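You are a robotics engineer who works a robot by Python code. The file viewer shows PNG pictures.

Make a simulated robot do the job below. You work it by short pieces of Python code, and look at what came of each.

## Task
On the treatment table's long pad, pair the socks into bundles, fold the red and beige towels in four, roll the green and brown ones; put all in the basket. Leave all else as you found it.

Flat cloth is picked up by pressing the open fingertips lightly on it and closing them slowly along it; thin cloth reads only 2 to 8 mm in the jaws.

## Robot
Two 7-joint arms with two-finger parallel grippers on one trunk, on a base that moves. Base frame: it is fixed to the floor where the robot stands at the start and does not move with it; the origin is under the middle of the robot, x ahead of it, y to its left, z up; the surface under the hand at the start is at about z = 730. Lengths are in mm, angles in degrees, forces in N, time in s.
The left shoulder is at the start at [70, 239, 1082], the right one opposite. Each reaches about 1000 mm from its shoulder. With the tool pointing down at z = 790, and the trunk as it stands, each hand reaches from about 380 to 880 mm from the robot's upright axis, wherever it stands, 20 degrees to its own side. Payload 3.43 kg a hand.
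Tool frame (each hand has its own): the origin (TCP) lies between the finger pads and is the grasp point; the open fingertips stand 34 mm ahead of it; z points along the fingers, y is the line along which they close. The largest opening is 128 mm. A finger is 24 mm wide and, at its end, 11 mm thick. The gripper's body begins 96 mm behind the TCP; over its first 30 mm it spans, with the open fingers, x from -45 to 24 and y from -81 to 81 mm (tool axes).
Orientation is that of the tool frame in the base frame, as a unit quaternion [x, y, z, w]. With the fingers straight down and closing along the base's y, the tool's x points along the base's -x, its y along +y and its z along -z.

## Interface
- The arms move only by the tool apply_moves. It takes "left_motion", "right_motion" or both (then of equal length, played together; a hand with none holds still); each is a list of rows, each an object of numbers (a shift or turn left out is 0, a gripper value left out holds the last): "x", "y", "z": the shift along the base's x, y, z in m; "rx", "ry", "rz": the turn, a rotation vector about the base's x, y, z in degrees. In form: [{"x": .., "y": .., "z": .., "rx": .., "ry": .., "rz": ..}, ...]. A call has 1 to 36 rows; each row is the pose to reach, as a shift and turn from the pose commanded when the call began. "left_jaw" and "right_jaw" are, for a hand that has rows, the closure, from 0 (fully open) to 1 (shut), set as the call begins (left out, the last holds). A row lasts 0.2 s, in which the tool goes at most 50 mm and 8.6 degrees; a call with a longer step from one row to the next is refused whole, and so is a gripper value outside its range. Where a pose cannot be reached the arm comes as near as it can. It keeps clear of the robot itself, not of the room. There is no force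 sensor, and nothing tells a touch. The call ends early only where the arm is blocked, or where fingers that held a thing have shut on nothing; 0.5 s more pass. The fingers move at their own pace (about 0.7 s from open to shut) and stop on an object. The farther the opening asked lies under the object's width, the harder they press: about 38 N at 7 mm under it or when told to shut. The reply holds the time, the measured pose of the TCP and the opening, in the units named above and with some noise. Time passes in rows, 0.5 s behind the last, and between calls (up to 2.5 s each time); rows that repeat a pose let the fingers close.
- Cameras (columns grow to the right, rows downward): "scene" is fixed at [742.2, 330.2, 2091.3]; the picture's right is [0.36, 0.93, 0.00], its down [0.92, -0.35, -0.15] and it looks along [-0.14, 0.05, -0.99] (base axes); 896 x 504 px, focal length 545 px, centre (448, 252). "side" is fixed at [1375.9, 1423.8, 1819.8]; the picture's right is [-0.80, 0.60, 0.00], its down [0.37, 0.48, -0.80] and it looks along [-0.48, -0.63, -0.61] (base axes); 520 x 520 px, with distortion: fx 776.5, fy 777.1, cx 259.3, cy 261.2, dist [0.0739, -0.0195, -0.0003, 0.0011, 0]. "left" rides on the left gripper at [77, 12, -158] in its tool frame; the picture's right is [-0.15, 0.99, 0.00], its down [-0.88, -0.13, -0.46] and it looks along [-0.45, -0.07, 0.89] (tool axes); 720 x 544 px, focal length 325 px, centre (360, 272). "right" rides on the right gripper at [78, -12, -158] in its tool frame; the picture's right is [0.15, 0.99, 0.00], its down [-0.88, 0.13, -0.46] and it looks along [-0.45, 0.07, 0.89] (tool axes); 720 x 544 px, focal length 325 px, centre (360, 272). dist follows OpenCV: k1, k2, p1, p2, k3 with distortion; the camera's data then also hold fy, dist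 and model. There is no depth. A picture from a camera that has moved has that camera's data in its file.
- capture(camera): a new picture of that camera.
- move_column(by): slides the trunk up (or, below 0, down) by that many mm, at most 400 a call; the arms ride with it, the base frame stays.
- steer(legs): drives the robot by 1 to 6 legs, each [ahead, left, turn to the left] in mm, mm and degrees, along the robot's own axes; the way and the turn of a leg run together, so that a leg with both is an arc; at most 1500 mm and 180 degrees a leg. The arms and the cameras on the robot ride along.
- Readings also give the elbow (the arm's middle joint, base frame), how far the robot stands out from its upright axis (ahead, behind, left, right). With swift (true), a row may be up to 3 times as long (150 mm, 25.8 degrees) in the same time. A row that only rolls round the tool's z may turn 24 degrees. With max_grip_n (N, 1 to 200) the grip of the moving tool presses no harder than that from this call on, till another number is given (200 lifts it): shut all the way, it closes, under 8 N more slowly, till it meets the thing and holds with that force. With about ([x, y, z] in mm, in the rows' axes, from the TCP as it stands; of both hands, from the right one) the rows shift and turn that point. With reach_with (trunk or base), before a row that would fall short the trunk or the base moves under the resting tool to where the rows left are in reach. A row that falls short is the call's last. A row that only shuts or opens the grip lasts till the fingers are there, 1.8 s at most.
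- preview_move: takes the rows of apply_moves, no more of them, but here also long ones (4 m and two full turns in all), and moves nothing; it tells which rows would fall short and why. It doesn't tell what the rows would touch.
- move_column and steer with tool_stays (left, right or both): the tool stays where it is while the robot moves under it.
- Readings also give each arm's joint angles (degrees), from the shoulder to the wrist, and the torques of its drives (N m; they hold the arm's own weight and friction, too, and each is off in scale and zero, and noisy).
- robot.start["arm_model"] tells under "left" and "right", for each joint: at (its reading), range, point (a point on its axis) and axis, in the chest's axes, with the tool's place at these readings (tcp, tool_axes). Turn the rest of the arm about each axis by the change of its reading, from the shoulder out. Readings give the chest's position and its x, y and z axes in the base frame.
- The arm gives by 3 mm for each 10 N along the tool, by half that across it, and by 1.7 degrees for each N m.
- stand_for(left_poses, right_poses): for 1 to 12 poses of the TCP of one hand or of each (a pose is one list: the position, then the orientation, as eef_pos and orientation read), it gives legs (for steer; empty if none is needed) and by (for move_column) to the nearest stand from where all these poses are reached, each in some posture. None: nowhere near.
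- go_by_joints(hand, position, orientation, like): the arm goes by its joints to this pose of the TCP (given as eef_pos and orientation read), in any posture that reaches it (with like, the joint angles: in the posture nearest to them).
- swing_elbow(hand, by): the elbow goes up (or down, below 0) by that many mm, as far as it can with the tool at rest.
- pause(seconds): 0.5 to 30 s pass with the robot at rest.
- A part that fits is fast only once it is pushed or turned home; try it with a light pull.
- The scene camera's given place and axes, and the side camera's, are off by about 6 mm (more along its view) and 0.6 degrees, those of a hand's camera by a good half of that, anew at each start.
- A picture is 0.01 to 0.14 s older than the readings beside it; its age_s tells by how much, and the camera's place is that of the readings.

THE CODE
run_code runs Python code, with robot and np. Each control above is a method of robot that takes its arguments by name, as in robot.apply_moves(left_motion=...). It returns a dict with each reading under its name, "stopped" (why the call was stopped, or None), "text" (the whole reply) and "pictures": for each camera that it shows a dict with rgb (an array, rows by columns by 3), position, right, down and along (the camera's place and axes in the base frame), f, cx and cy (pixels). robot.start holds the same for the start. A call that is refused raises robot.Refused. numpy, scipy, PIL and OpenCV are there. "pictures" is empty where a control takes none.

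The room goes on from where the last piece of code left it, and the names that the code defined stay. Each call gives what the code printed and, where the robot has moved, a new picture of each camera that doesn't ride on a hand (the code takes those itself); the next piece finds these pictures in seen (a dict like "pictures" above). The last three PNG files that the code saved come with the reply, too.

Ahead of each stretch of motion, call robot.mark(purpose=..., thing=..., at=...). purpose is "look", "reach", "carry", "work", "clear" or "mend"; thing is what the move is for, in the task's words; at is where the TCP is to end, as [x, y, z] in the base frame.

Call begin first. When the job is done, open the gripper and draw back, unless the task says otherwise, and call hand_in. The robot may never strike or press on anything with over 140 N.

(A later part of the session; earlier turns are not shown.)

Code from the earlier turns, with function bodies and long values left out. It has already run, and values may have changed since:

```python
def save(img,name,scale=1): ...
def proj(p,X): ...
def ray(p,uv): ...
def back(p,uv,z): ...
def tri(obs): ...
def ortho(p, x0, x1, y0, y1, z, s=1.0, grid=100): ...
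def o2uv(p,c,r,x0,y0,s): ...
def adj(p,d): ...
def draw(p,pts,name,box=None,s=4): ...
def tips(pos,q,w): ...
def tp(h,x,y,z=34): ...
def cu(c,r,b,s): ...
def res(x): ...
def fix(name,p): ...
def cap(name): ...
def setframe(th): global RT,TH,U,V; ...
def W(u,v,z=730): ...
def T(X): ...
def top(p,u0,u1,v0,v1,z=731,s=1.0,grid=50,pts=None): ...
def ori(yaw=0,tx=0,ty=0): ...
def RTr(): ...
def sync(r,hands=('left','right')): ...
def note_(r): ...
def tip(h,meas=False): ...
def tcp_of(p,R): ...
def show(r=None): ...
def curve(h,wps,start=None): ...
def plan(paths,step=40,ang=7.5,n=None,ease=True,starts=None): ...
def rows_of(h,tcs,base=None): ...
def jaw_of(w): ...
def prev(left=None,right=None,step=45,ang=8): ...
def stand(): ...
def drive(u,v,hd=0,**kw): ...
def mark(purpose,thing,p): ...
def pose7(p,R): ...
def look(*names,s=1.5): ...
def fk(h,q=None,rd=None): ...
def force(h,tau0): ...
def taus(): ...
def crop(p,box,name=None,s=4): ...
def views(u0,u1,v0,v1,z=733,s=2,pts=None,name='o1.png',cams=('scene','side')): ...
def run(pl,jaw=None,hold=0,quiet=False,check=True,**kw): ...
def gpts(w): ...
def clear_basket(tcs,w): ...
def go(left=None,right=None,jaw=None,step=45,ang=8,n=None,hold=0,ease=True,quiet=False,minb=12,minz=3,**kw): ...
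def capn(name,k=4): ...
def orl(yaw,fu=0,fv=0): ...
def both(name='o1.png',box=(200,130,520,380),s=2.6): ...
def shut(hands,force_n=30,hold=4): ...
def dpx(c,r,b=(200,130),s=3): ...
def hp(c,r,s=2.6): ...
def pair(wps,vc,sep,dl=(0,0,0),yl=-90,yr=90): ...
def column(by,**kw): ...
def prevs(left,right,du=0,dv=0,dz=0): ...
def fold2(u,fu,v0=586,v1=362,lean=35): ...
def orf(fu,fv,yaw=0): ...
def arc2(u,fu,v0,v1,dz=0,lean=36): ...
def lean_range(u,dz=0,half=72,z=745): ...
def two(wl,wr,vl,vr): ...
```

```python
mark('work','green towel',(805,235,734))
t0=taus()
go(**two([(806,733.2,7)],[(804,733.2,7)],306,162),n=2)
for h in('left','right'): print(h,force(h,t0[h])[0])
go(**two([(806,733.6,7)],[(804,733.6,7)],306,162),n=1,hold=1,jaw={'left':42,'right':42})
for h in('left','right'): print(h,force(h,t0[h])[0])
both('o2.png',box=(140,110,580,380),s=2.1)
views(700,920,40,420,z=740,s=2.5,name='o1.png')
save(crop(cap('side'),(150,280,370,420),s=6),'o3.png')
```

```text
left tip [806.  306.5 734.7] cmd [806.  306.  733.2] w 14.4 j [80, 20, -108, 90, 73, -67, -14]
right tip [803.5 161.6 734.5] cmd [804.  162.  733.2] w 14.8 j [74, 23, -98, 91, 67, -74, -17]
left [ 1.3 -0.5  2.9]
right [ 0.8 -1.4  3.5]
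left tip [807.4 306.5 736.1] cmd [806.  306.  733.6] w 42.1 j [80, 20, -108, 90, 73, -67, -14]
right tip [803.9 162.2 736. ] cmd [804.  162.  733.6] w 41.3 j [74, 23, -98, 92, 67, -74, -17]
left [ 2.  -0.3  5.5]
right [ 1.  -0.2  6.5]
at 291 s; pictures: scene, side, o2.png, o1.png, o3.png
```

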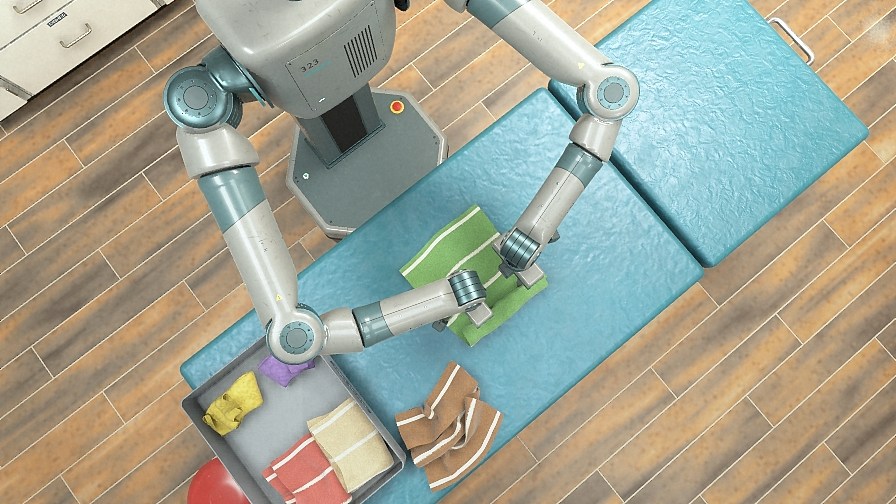

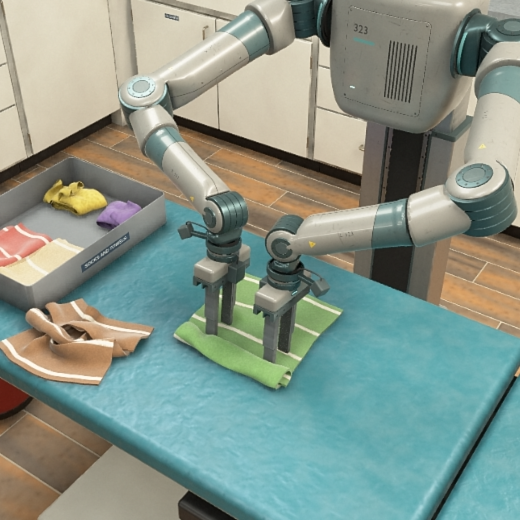

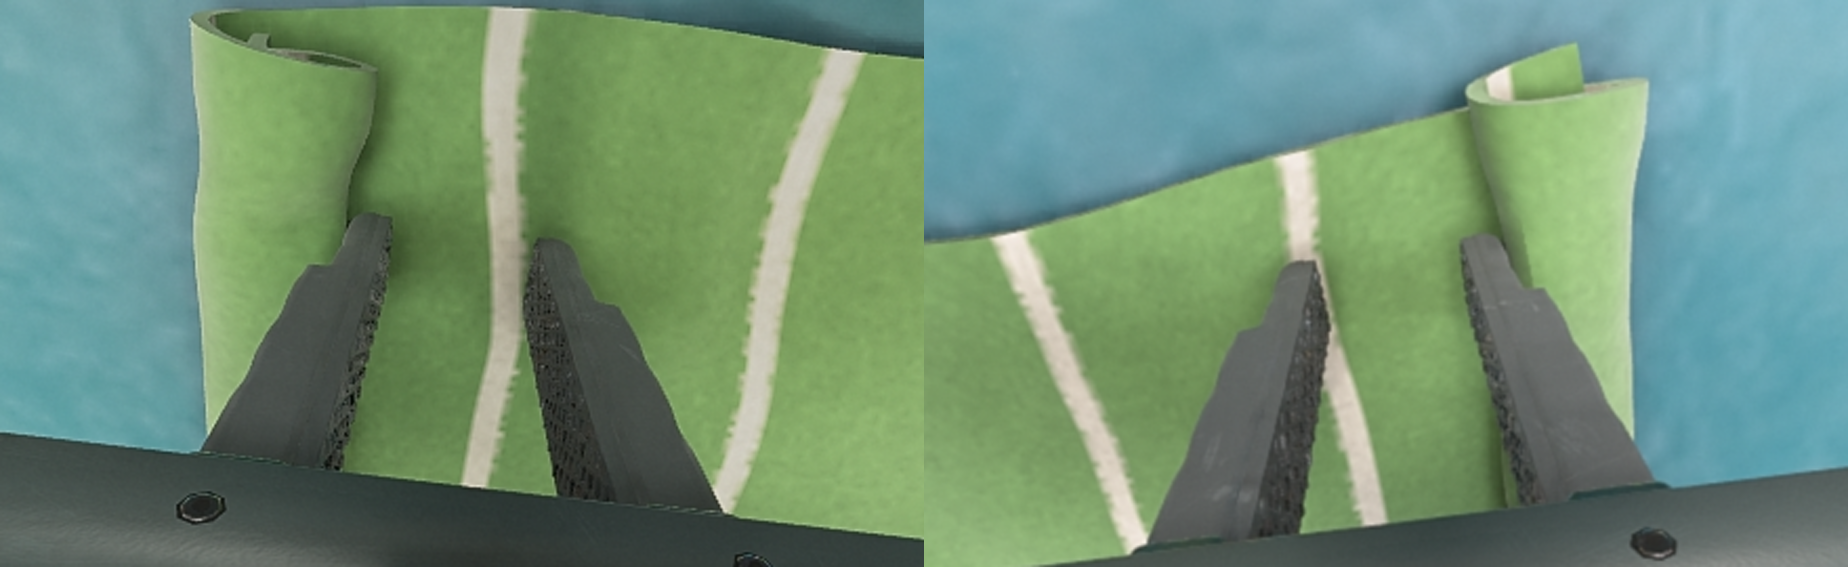

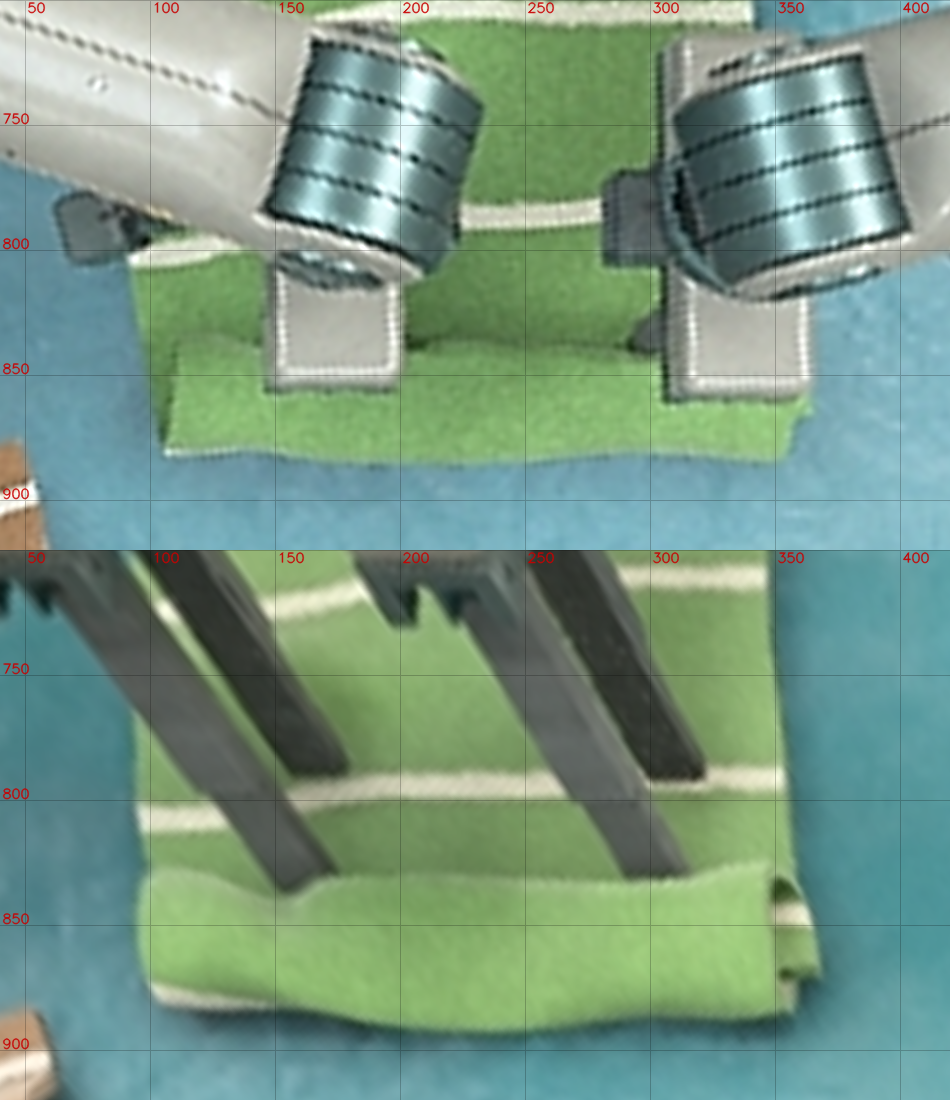

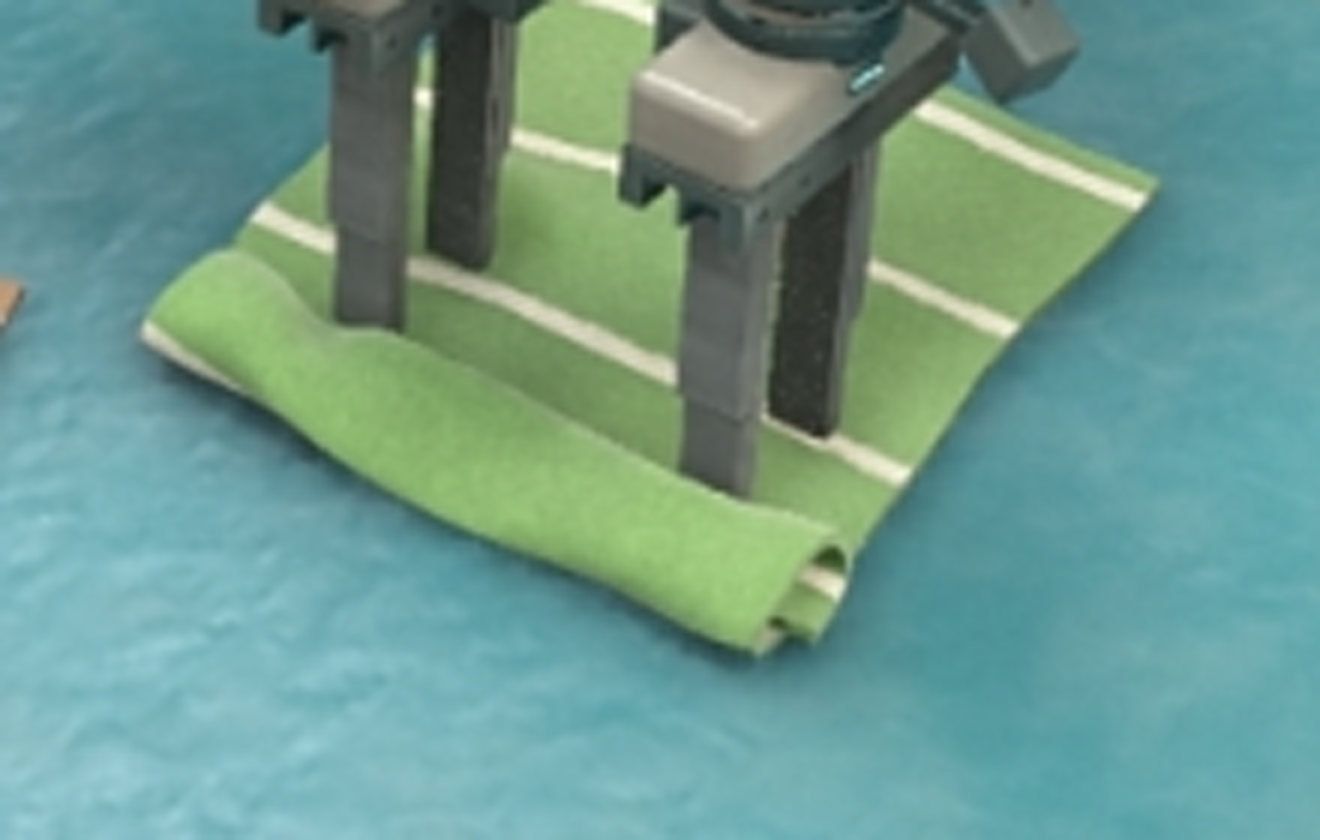

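```python
mark('reach','green towel',(871,235,735))
go(**two([(806,752,6),(830,772,2),(866,766,-4),(871,750,-5),(871,734,-5)],[(804,752,6),(830,772,2),(866,766,-4),(871,750,-5),(871,734,-5)],304,160),jaw={'left':36,'right':36},step=30)
both('o1.png',box=(140,110,580,380),s=2.1)
mark('work','green towel',(871,235,735))
shut(['left','right'])
both('o2.png',box=(140,110,580,380),s=2.1)
save(crop(cap('side'),(150,280,370,420),s=6),'o3.png')
```

```text
left tip [871.6 304.  736.9] cmd [871. 304. 734.] w 34.3 j [78, 11, -103, 58, 92, -74, -42]
right tip [870.8 159.7 736.8] cmd [871. 160. 734.] w 34.3 j [74, 13, -94, 60, 84, -79, -42]
left tip [872.5 303.8 737.5] cmd [871. 304. 734.] w 4.7 j [78, 10, -103, 58, 92, -74, -42]
right tip [871.3 161.  737.9] cmd [871. 160. 734.] w 7.4 j [74, 13, -94, 60, 84, -79, -42]
at 295 s; pictures: scene, side, o1.png, o2.png, o3.png
```

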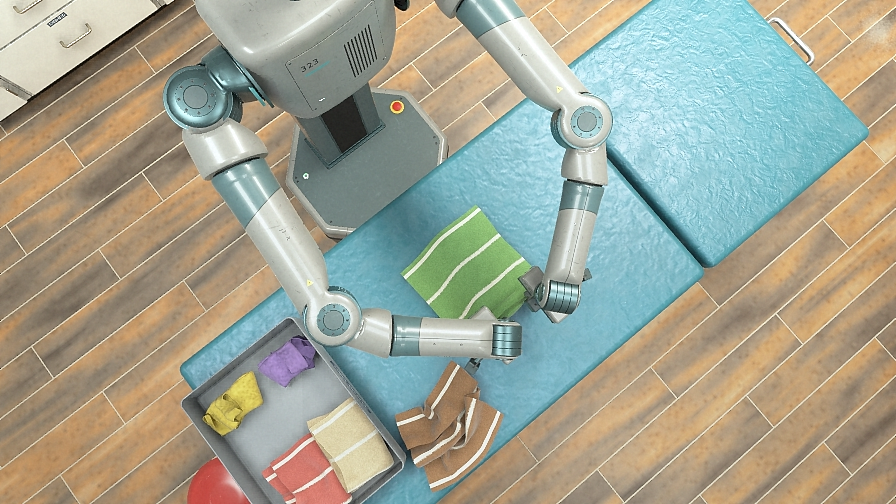

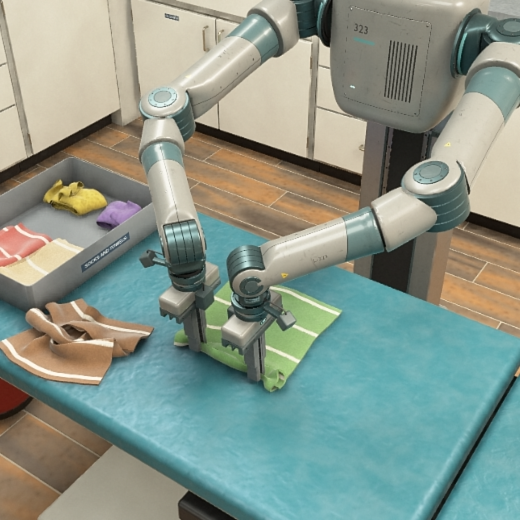

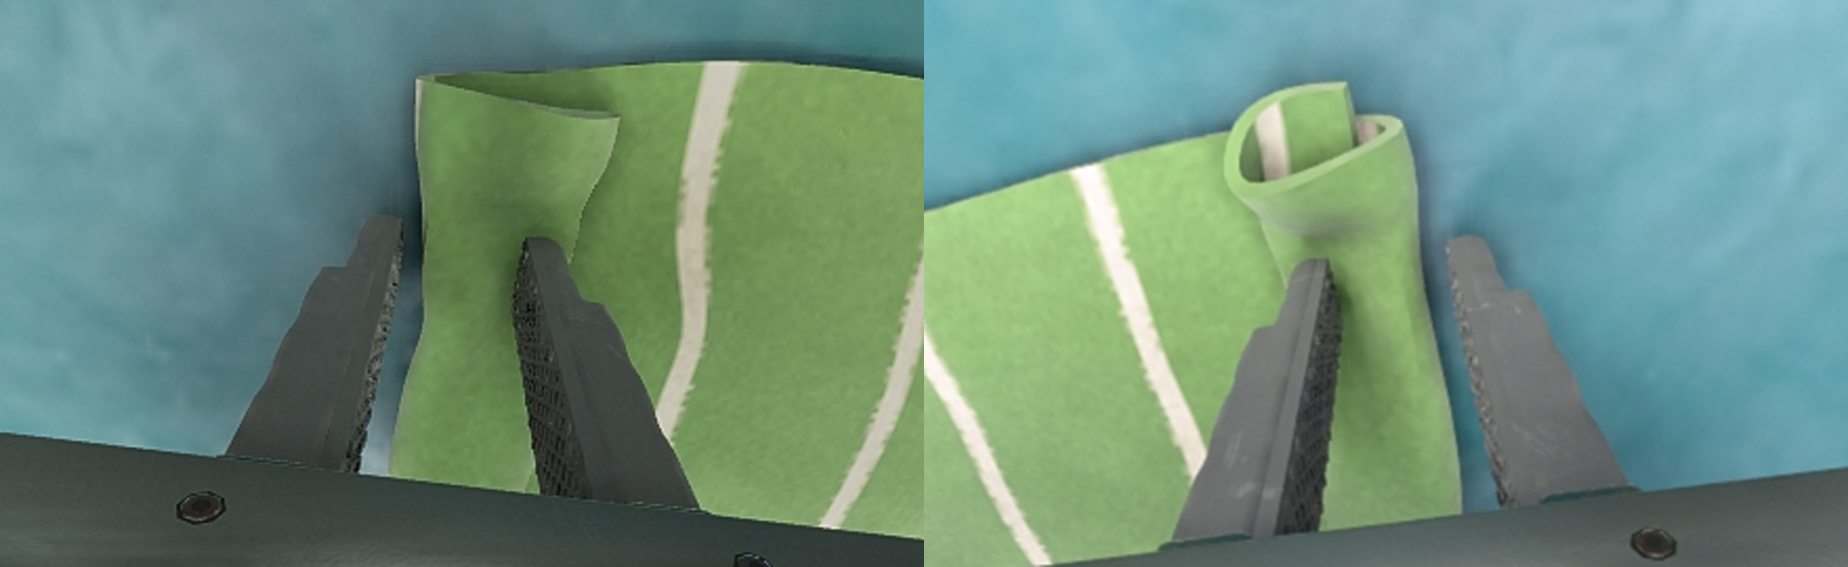

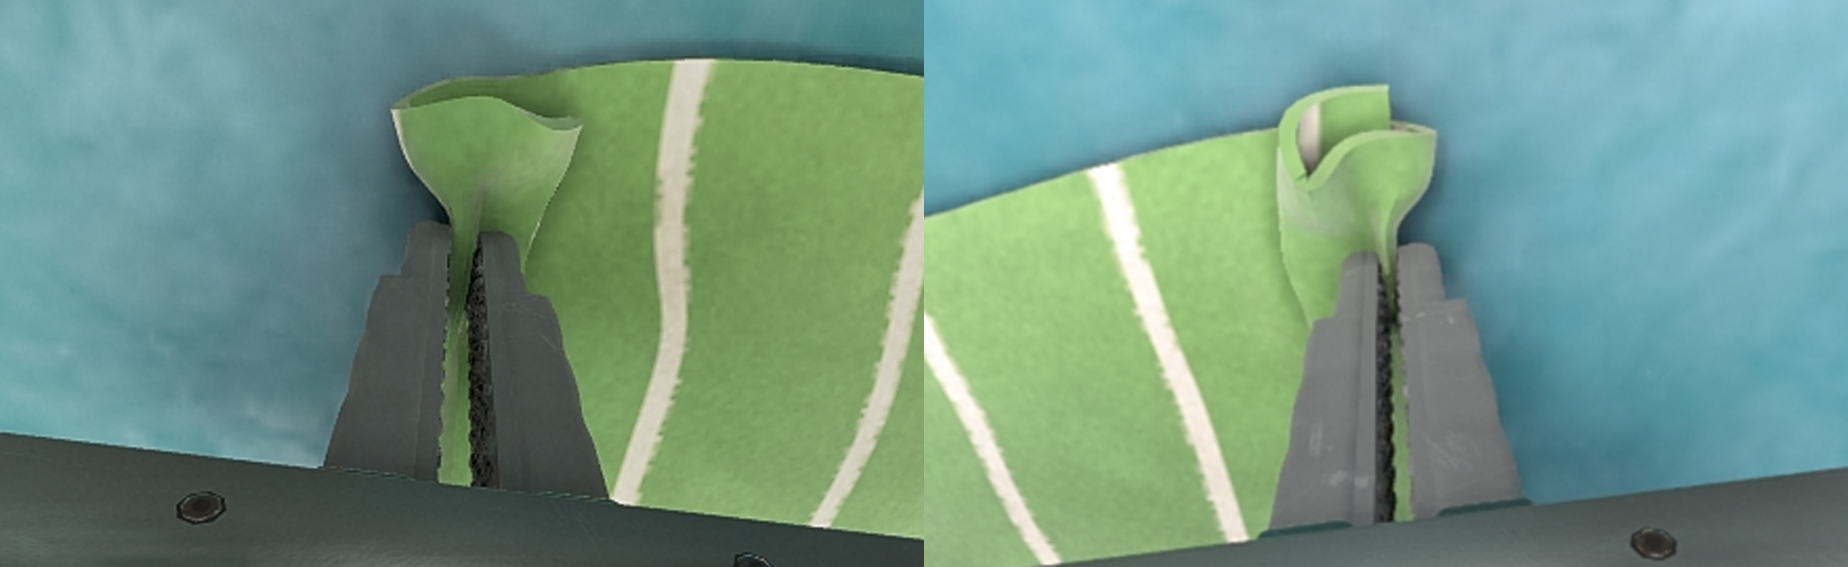

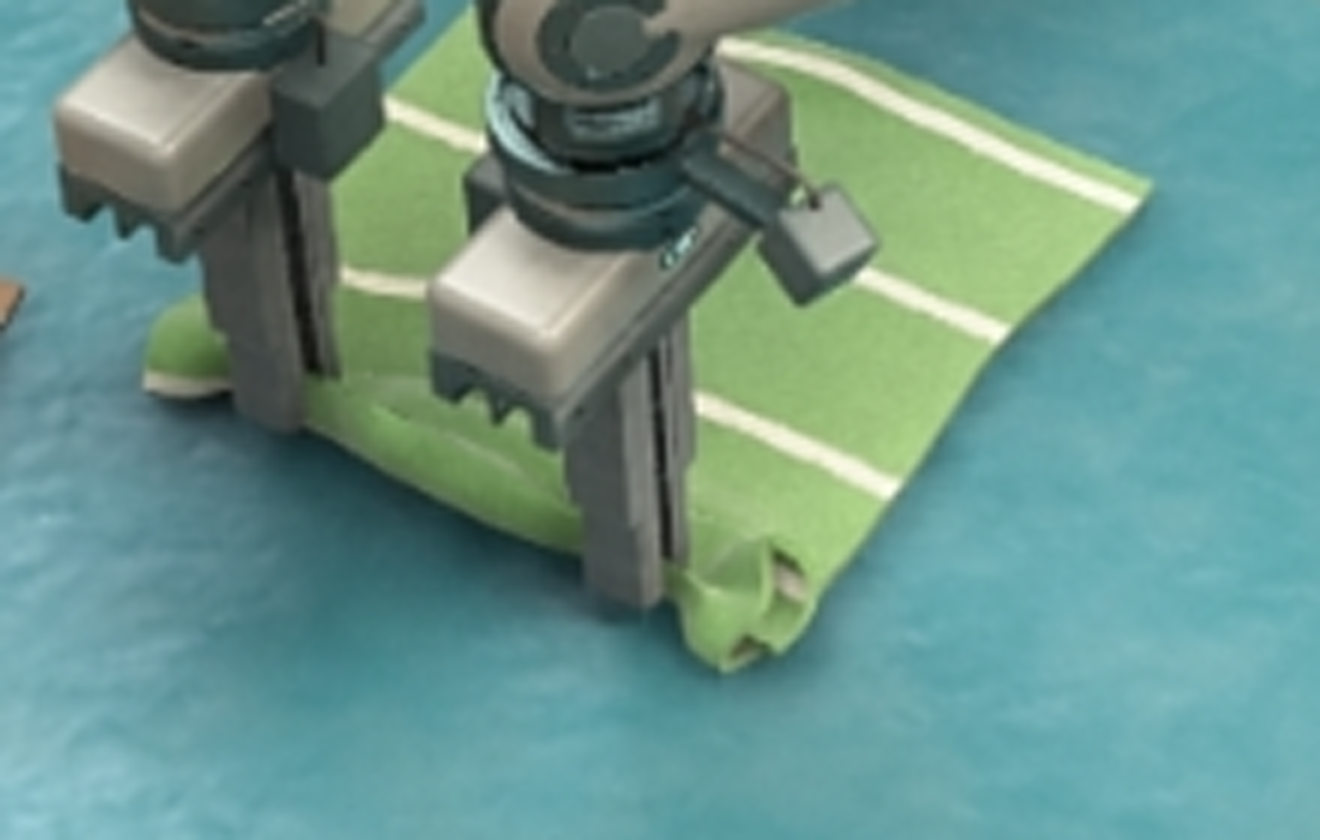

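```python
mark('work','green towel',(826,235,753))
w=[(867,748,8),(854,758,28),(839,758,46),(826,753,58)]
go(**two(w,w,304,160),step=30,ang=8)
both('o2.png',box=(200,110,540,330),s=2.7)
views(700,920,40,420,z=742,s=2.5,name='o1.png')
save(crop(cap('side'),(150,280,370,420),s=6),'o3.png')
```

```text
left tip [826.1 304.  753.6] cmd [826. 304. 753.] w 4.3 j [71, 20, -120, 110, 1, -85, 28]
right tip [825.3 159.9 752.6] cmd [826. 160. 753.] w 6.2 j [64, 25, -111, 110, -3, -85, 19]
at 297 s; pictures: scene, side, o2.png, o1.png, o3.png
```

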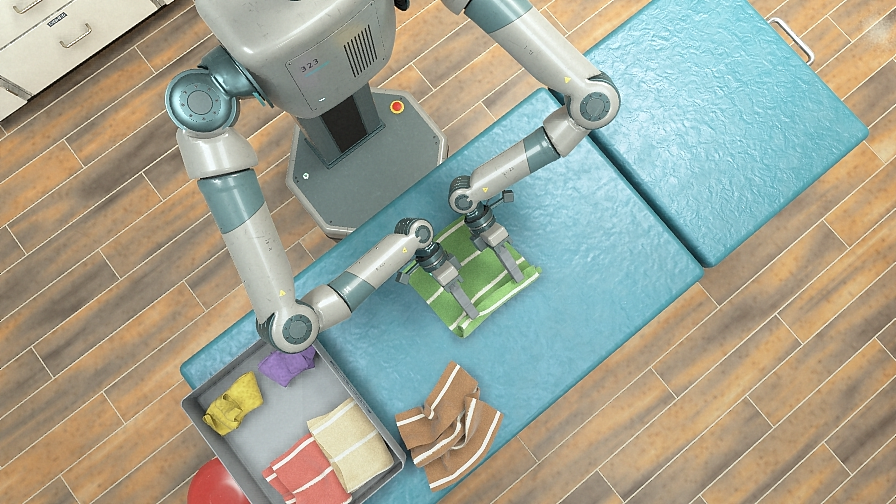

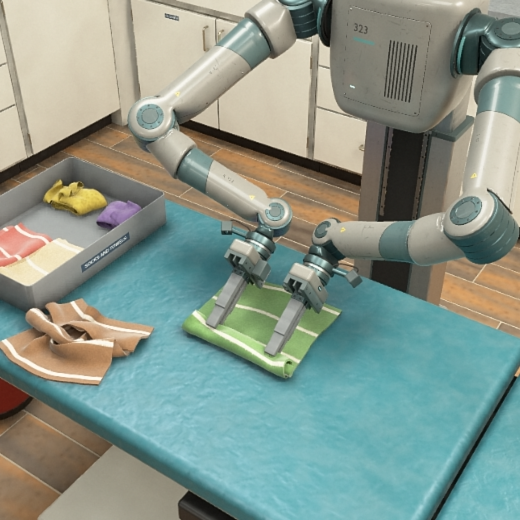

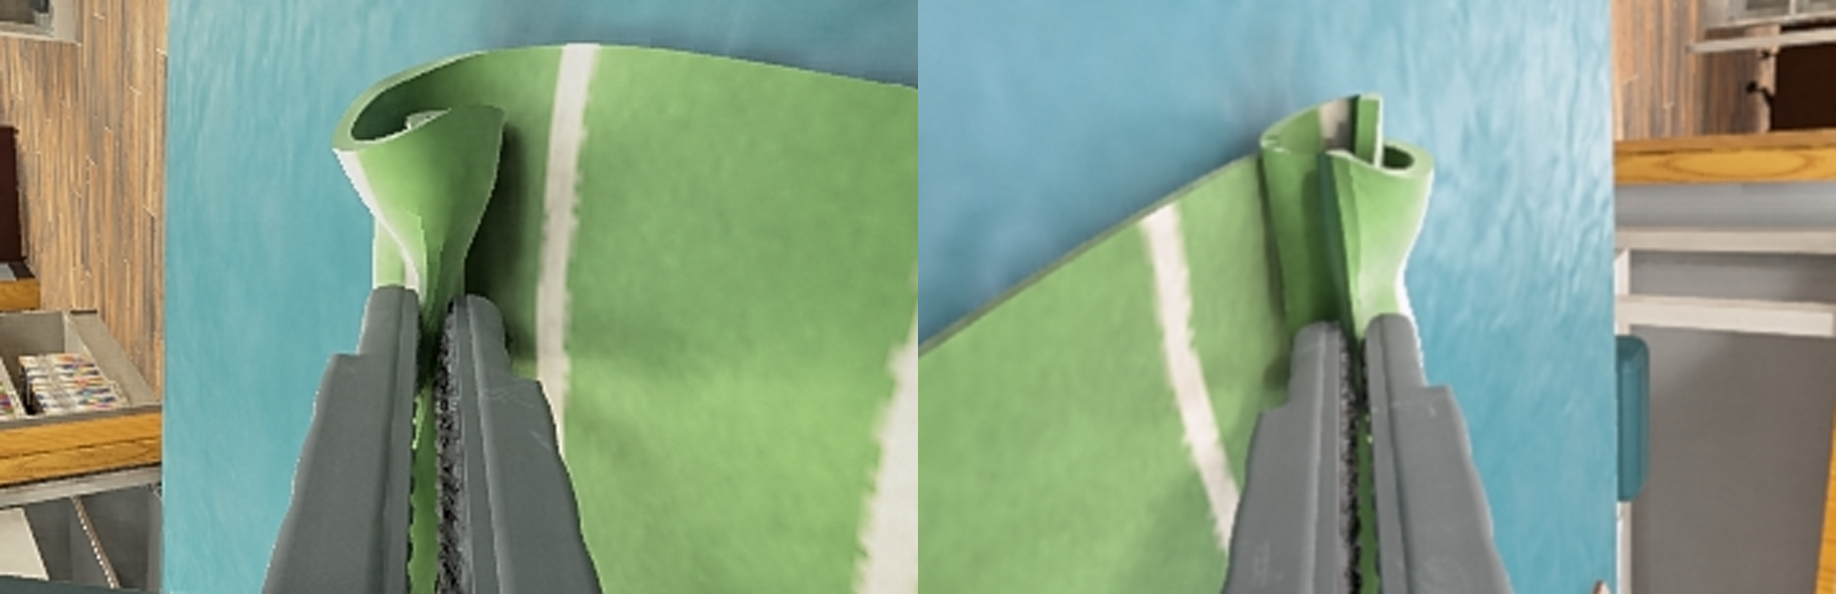

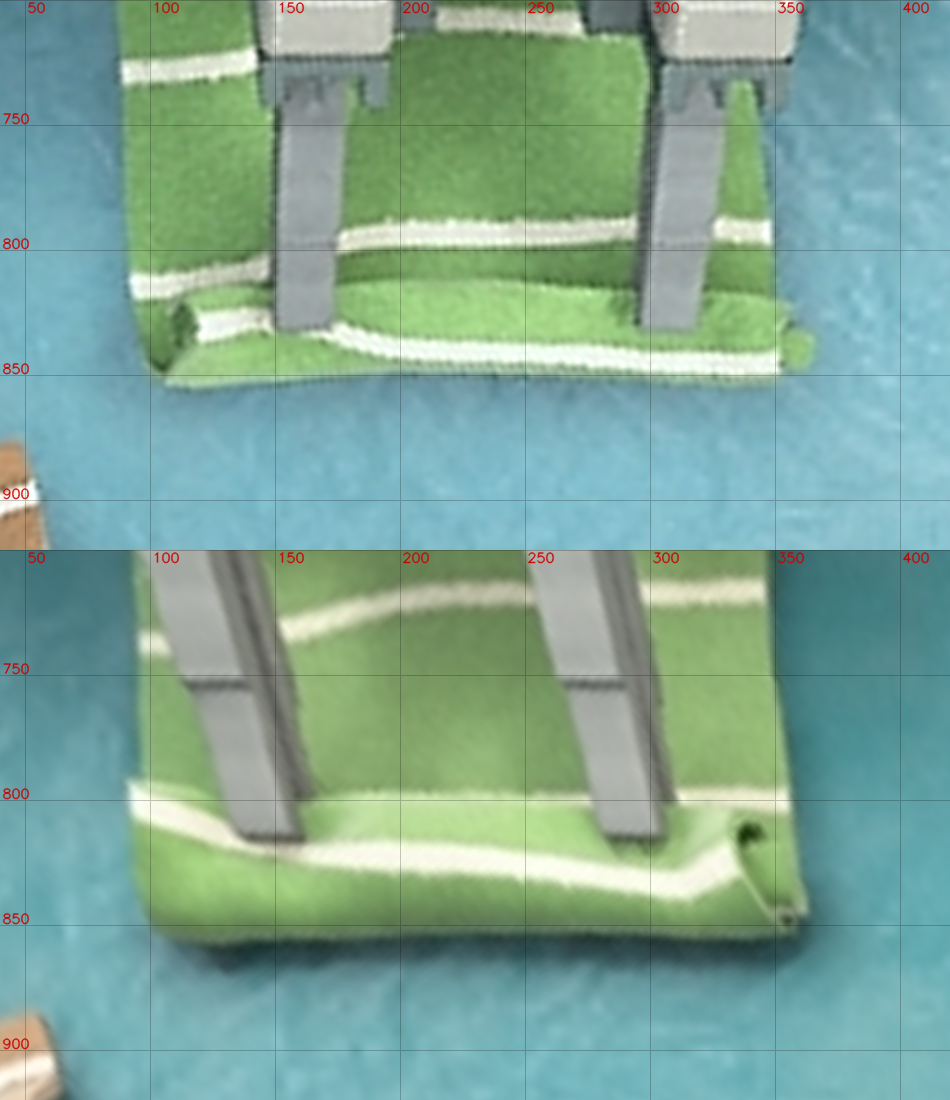

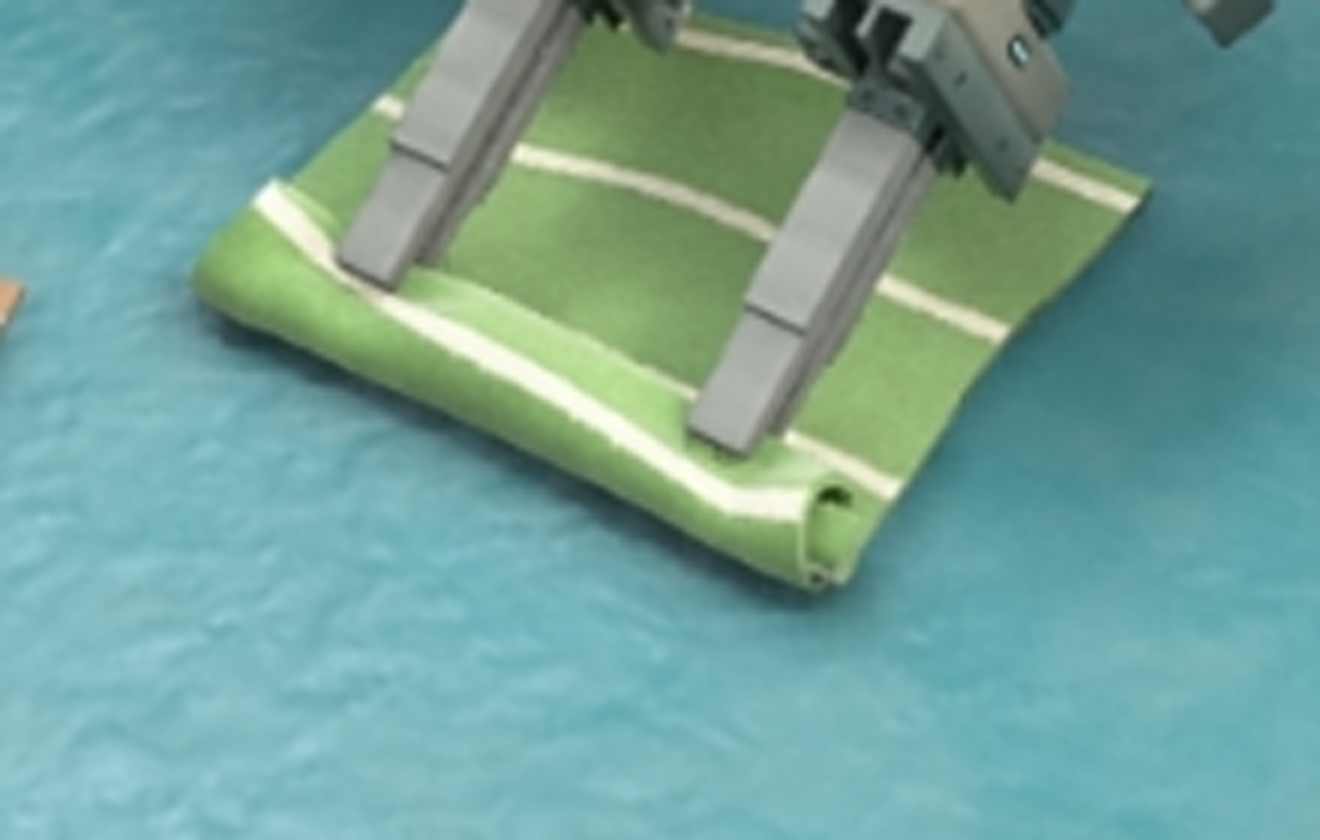

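```python
mark('work','green towel',(810,235,753))
go(**two([(806,753,60)],[(814,753,60)],304,160),n=2,quiet=True)
both('o1.png',box=(200,110,540,330),s=2.7)
mark('clear','green towel',(785,235,780))
go(**two([(806,753,60)],[(814,753,60)],304,160),n=1,hold=1,jaw={'left':17,'right':17},quiet=True)
go(**two([(793,753,60),(780,759,56),(780,782,42)],[(801,753,60),(787,759,56),(786,782,42)],304,160),step=20)
both('o2.png',box=(200,110,540,330),s=2.7)
views(700,920,40,420,z=742,s=2.5,name='o3.png')
```

```text
left tip [779.8 304.5 781.7] cmd [780. 304. 782.] w 17.2 j [77, 23, -114, 119, 23, -84, 22]
right tip [785.7 159.3 781.4] cmd [786. 160. 782.] w 17.2 j [70, 27, -105, 119, 20, -86, 13]
at 301 s; pictures: scene, side, o1.png, o2.png, o3.png
```

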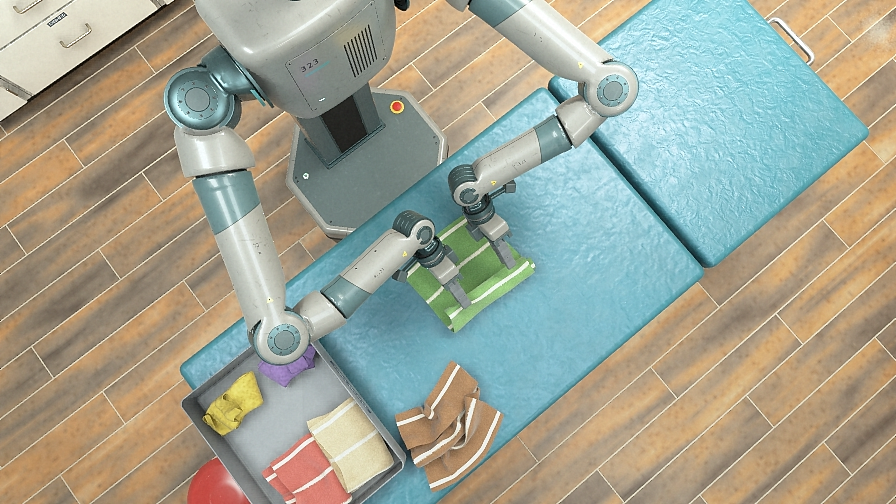

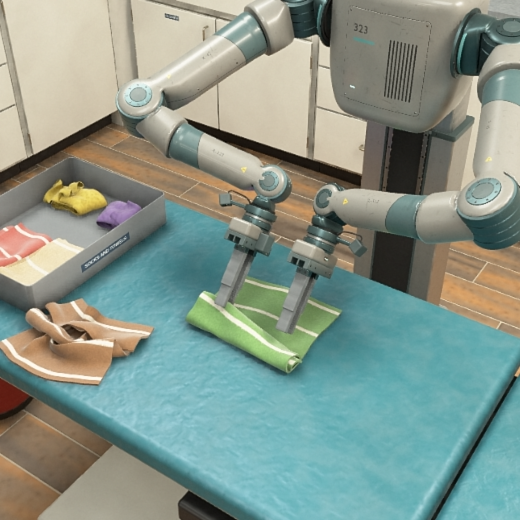

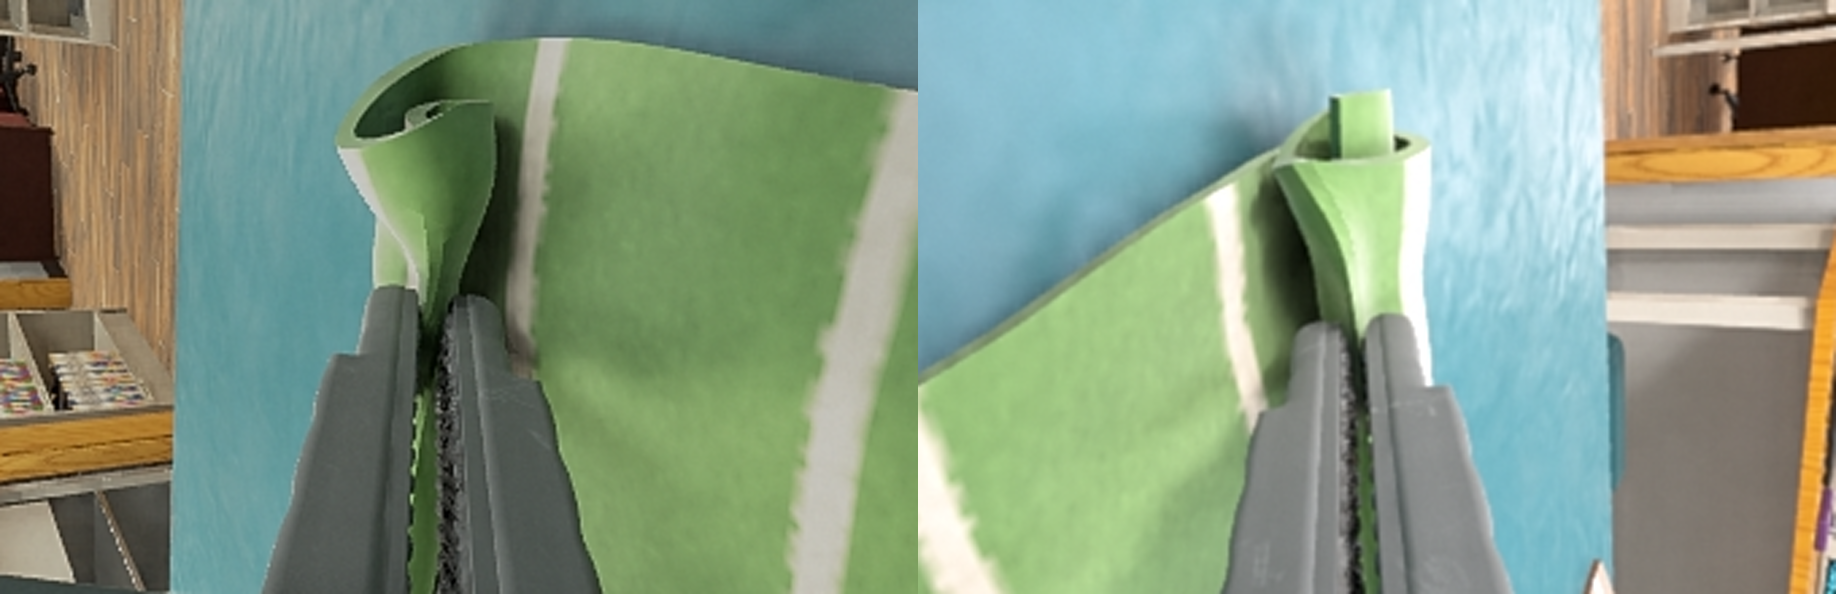

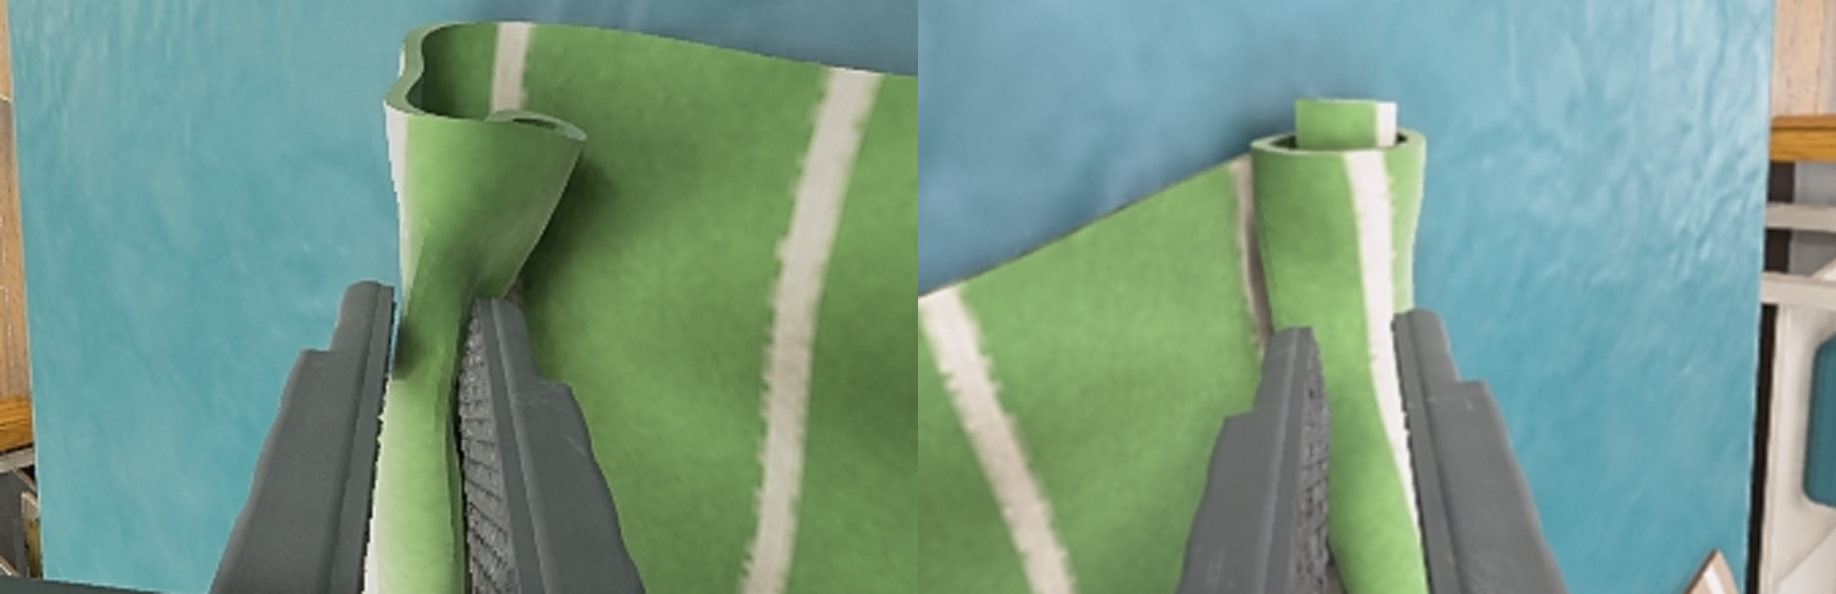

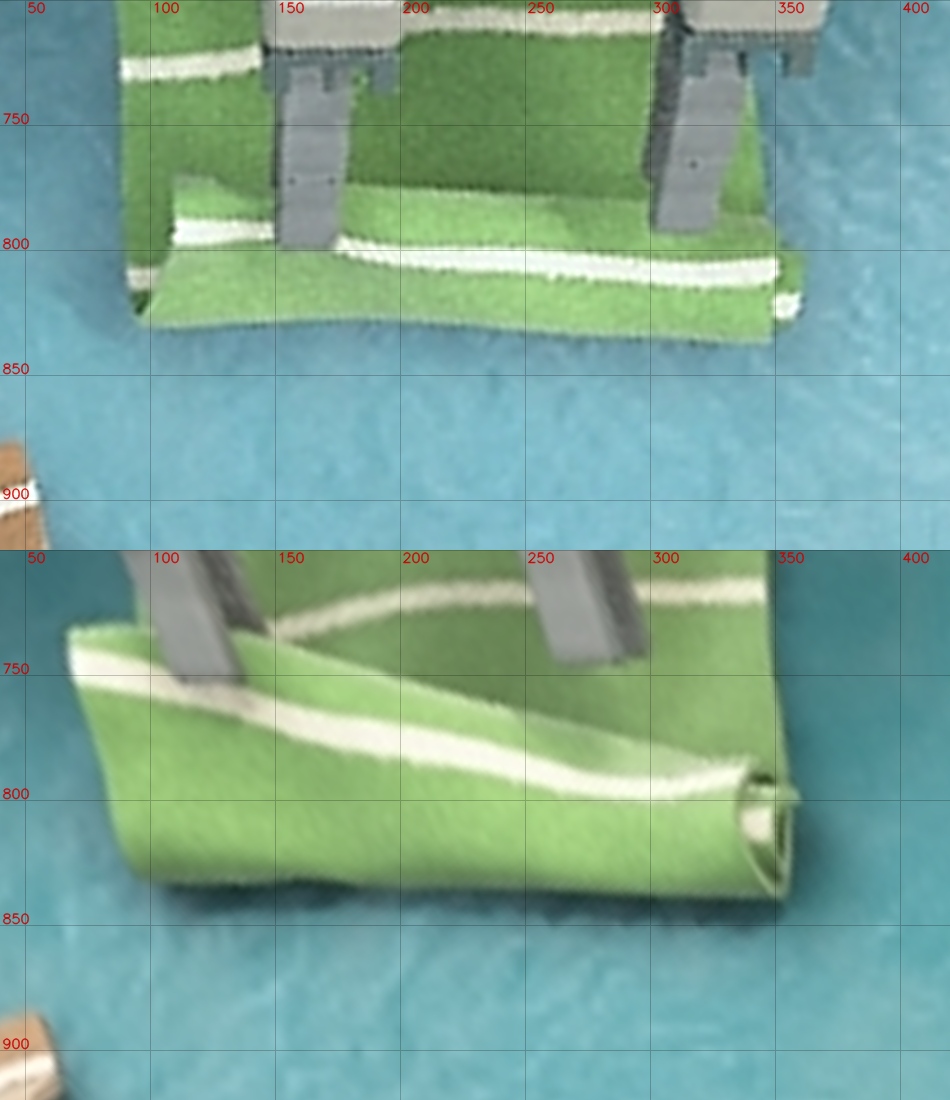

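```python
mark('mend','green towel',(762,160,756))
go(right=[((793,160,766),orl(90,32)),((794,160,753),orl(90,22)),((778,160,752),orl(90,16)),((760,160,756),orl(90,12))],
   left=[((778,304,778),orl(-90,32)),((774,304,770),orl(-90,22)),((768,304,762),orl(-90,16)),((762,304,756),orl(-90,12))],step=16,jaw={'right':22})
both('o2.png',box=(140,90,580,360),s=2.1)
views(700,920,40,420,z=742,s=2.5,name='o1.png')
save(crop(cap('side'),(150,280,370,420),s=6),'o3.png')
```

```text
left tip [762.6 303.8 756.9] cmd [762. 304. 756.] w 17.2 j [81, 23, -108, 104, 63, -71, -1]
right tip [759.6 159.2 755.1] cmd [760. 160. 756.] w 22.2 j [74, 26, -100, 106, 59, -78, -5]
at 303 s; pictures: scene, side, o2.png, o1.png, o3.png
```

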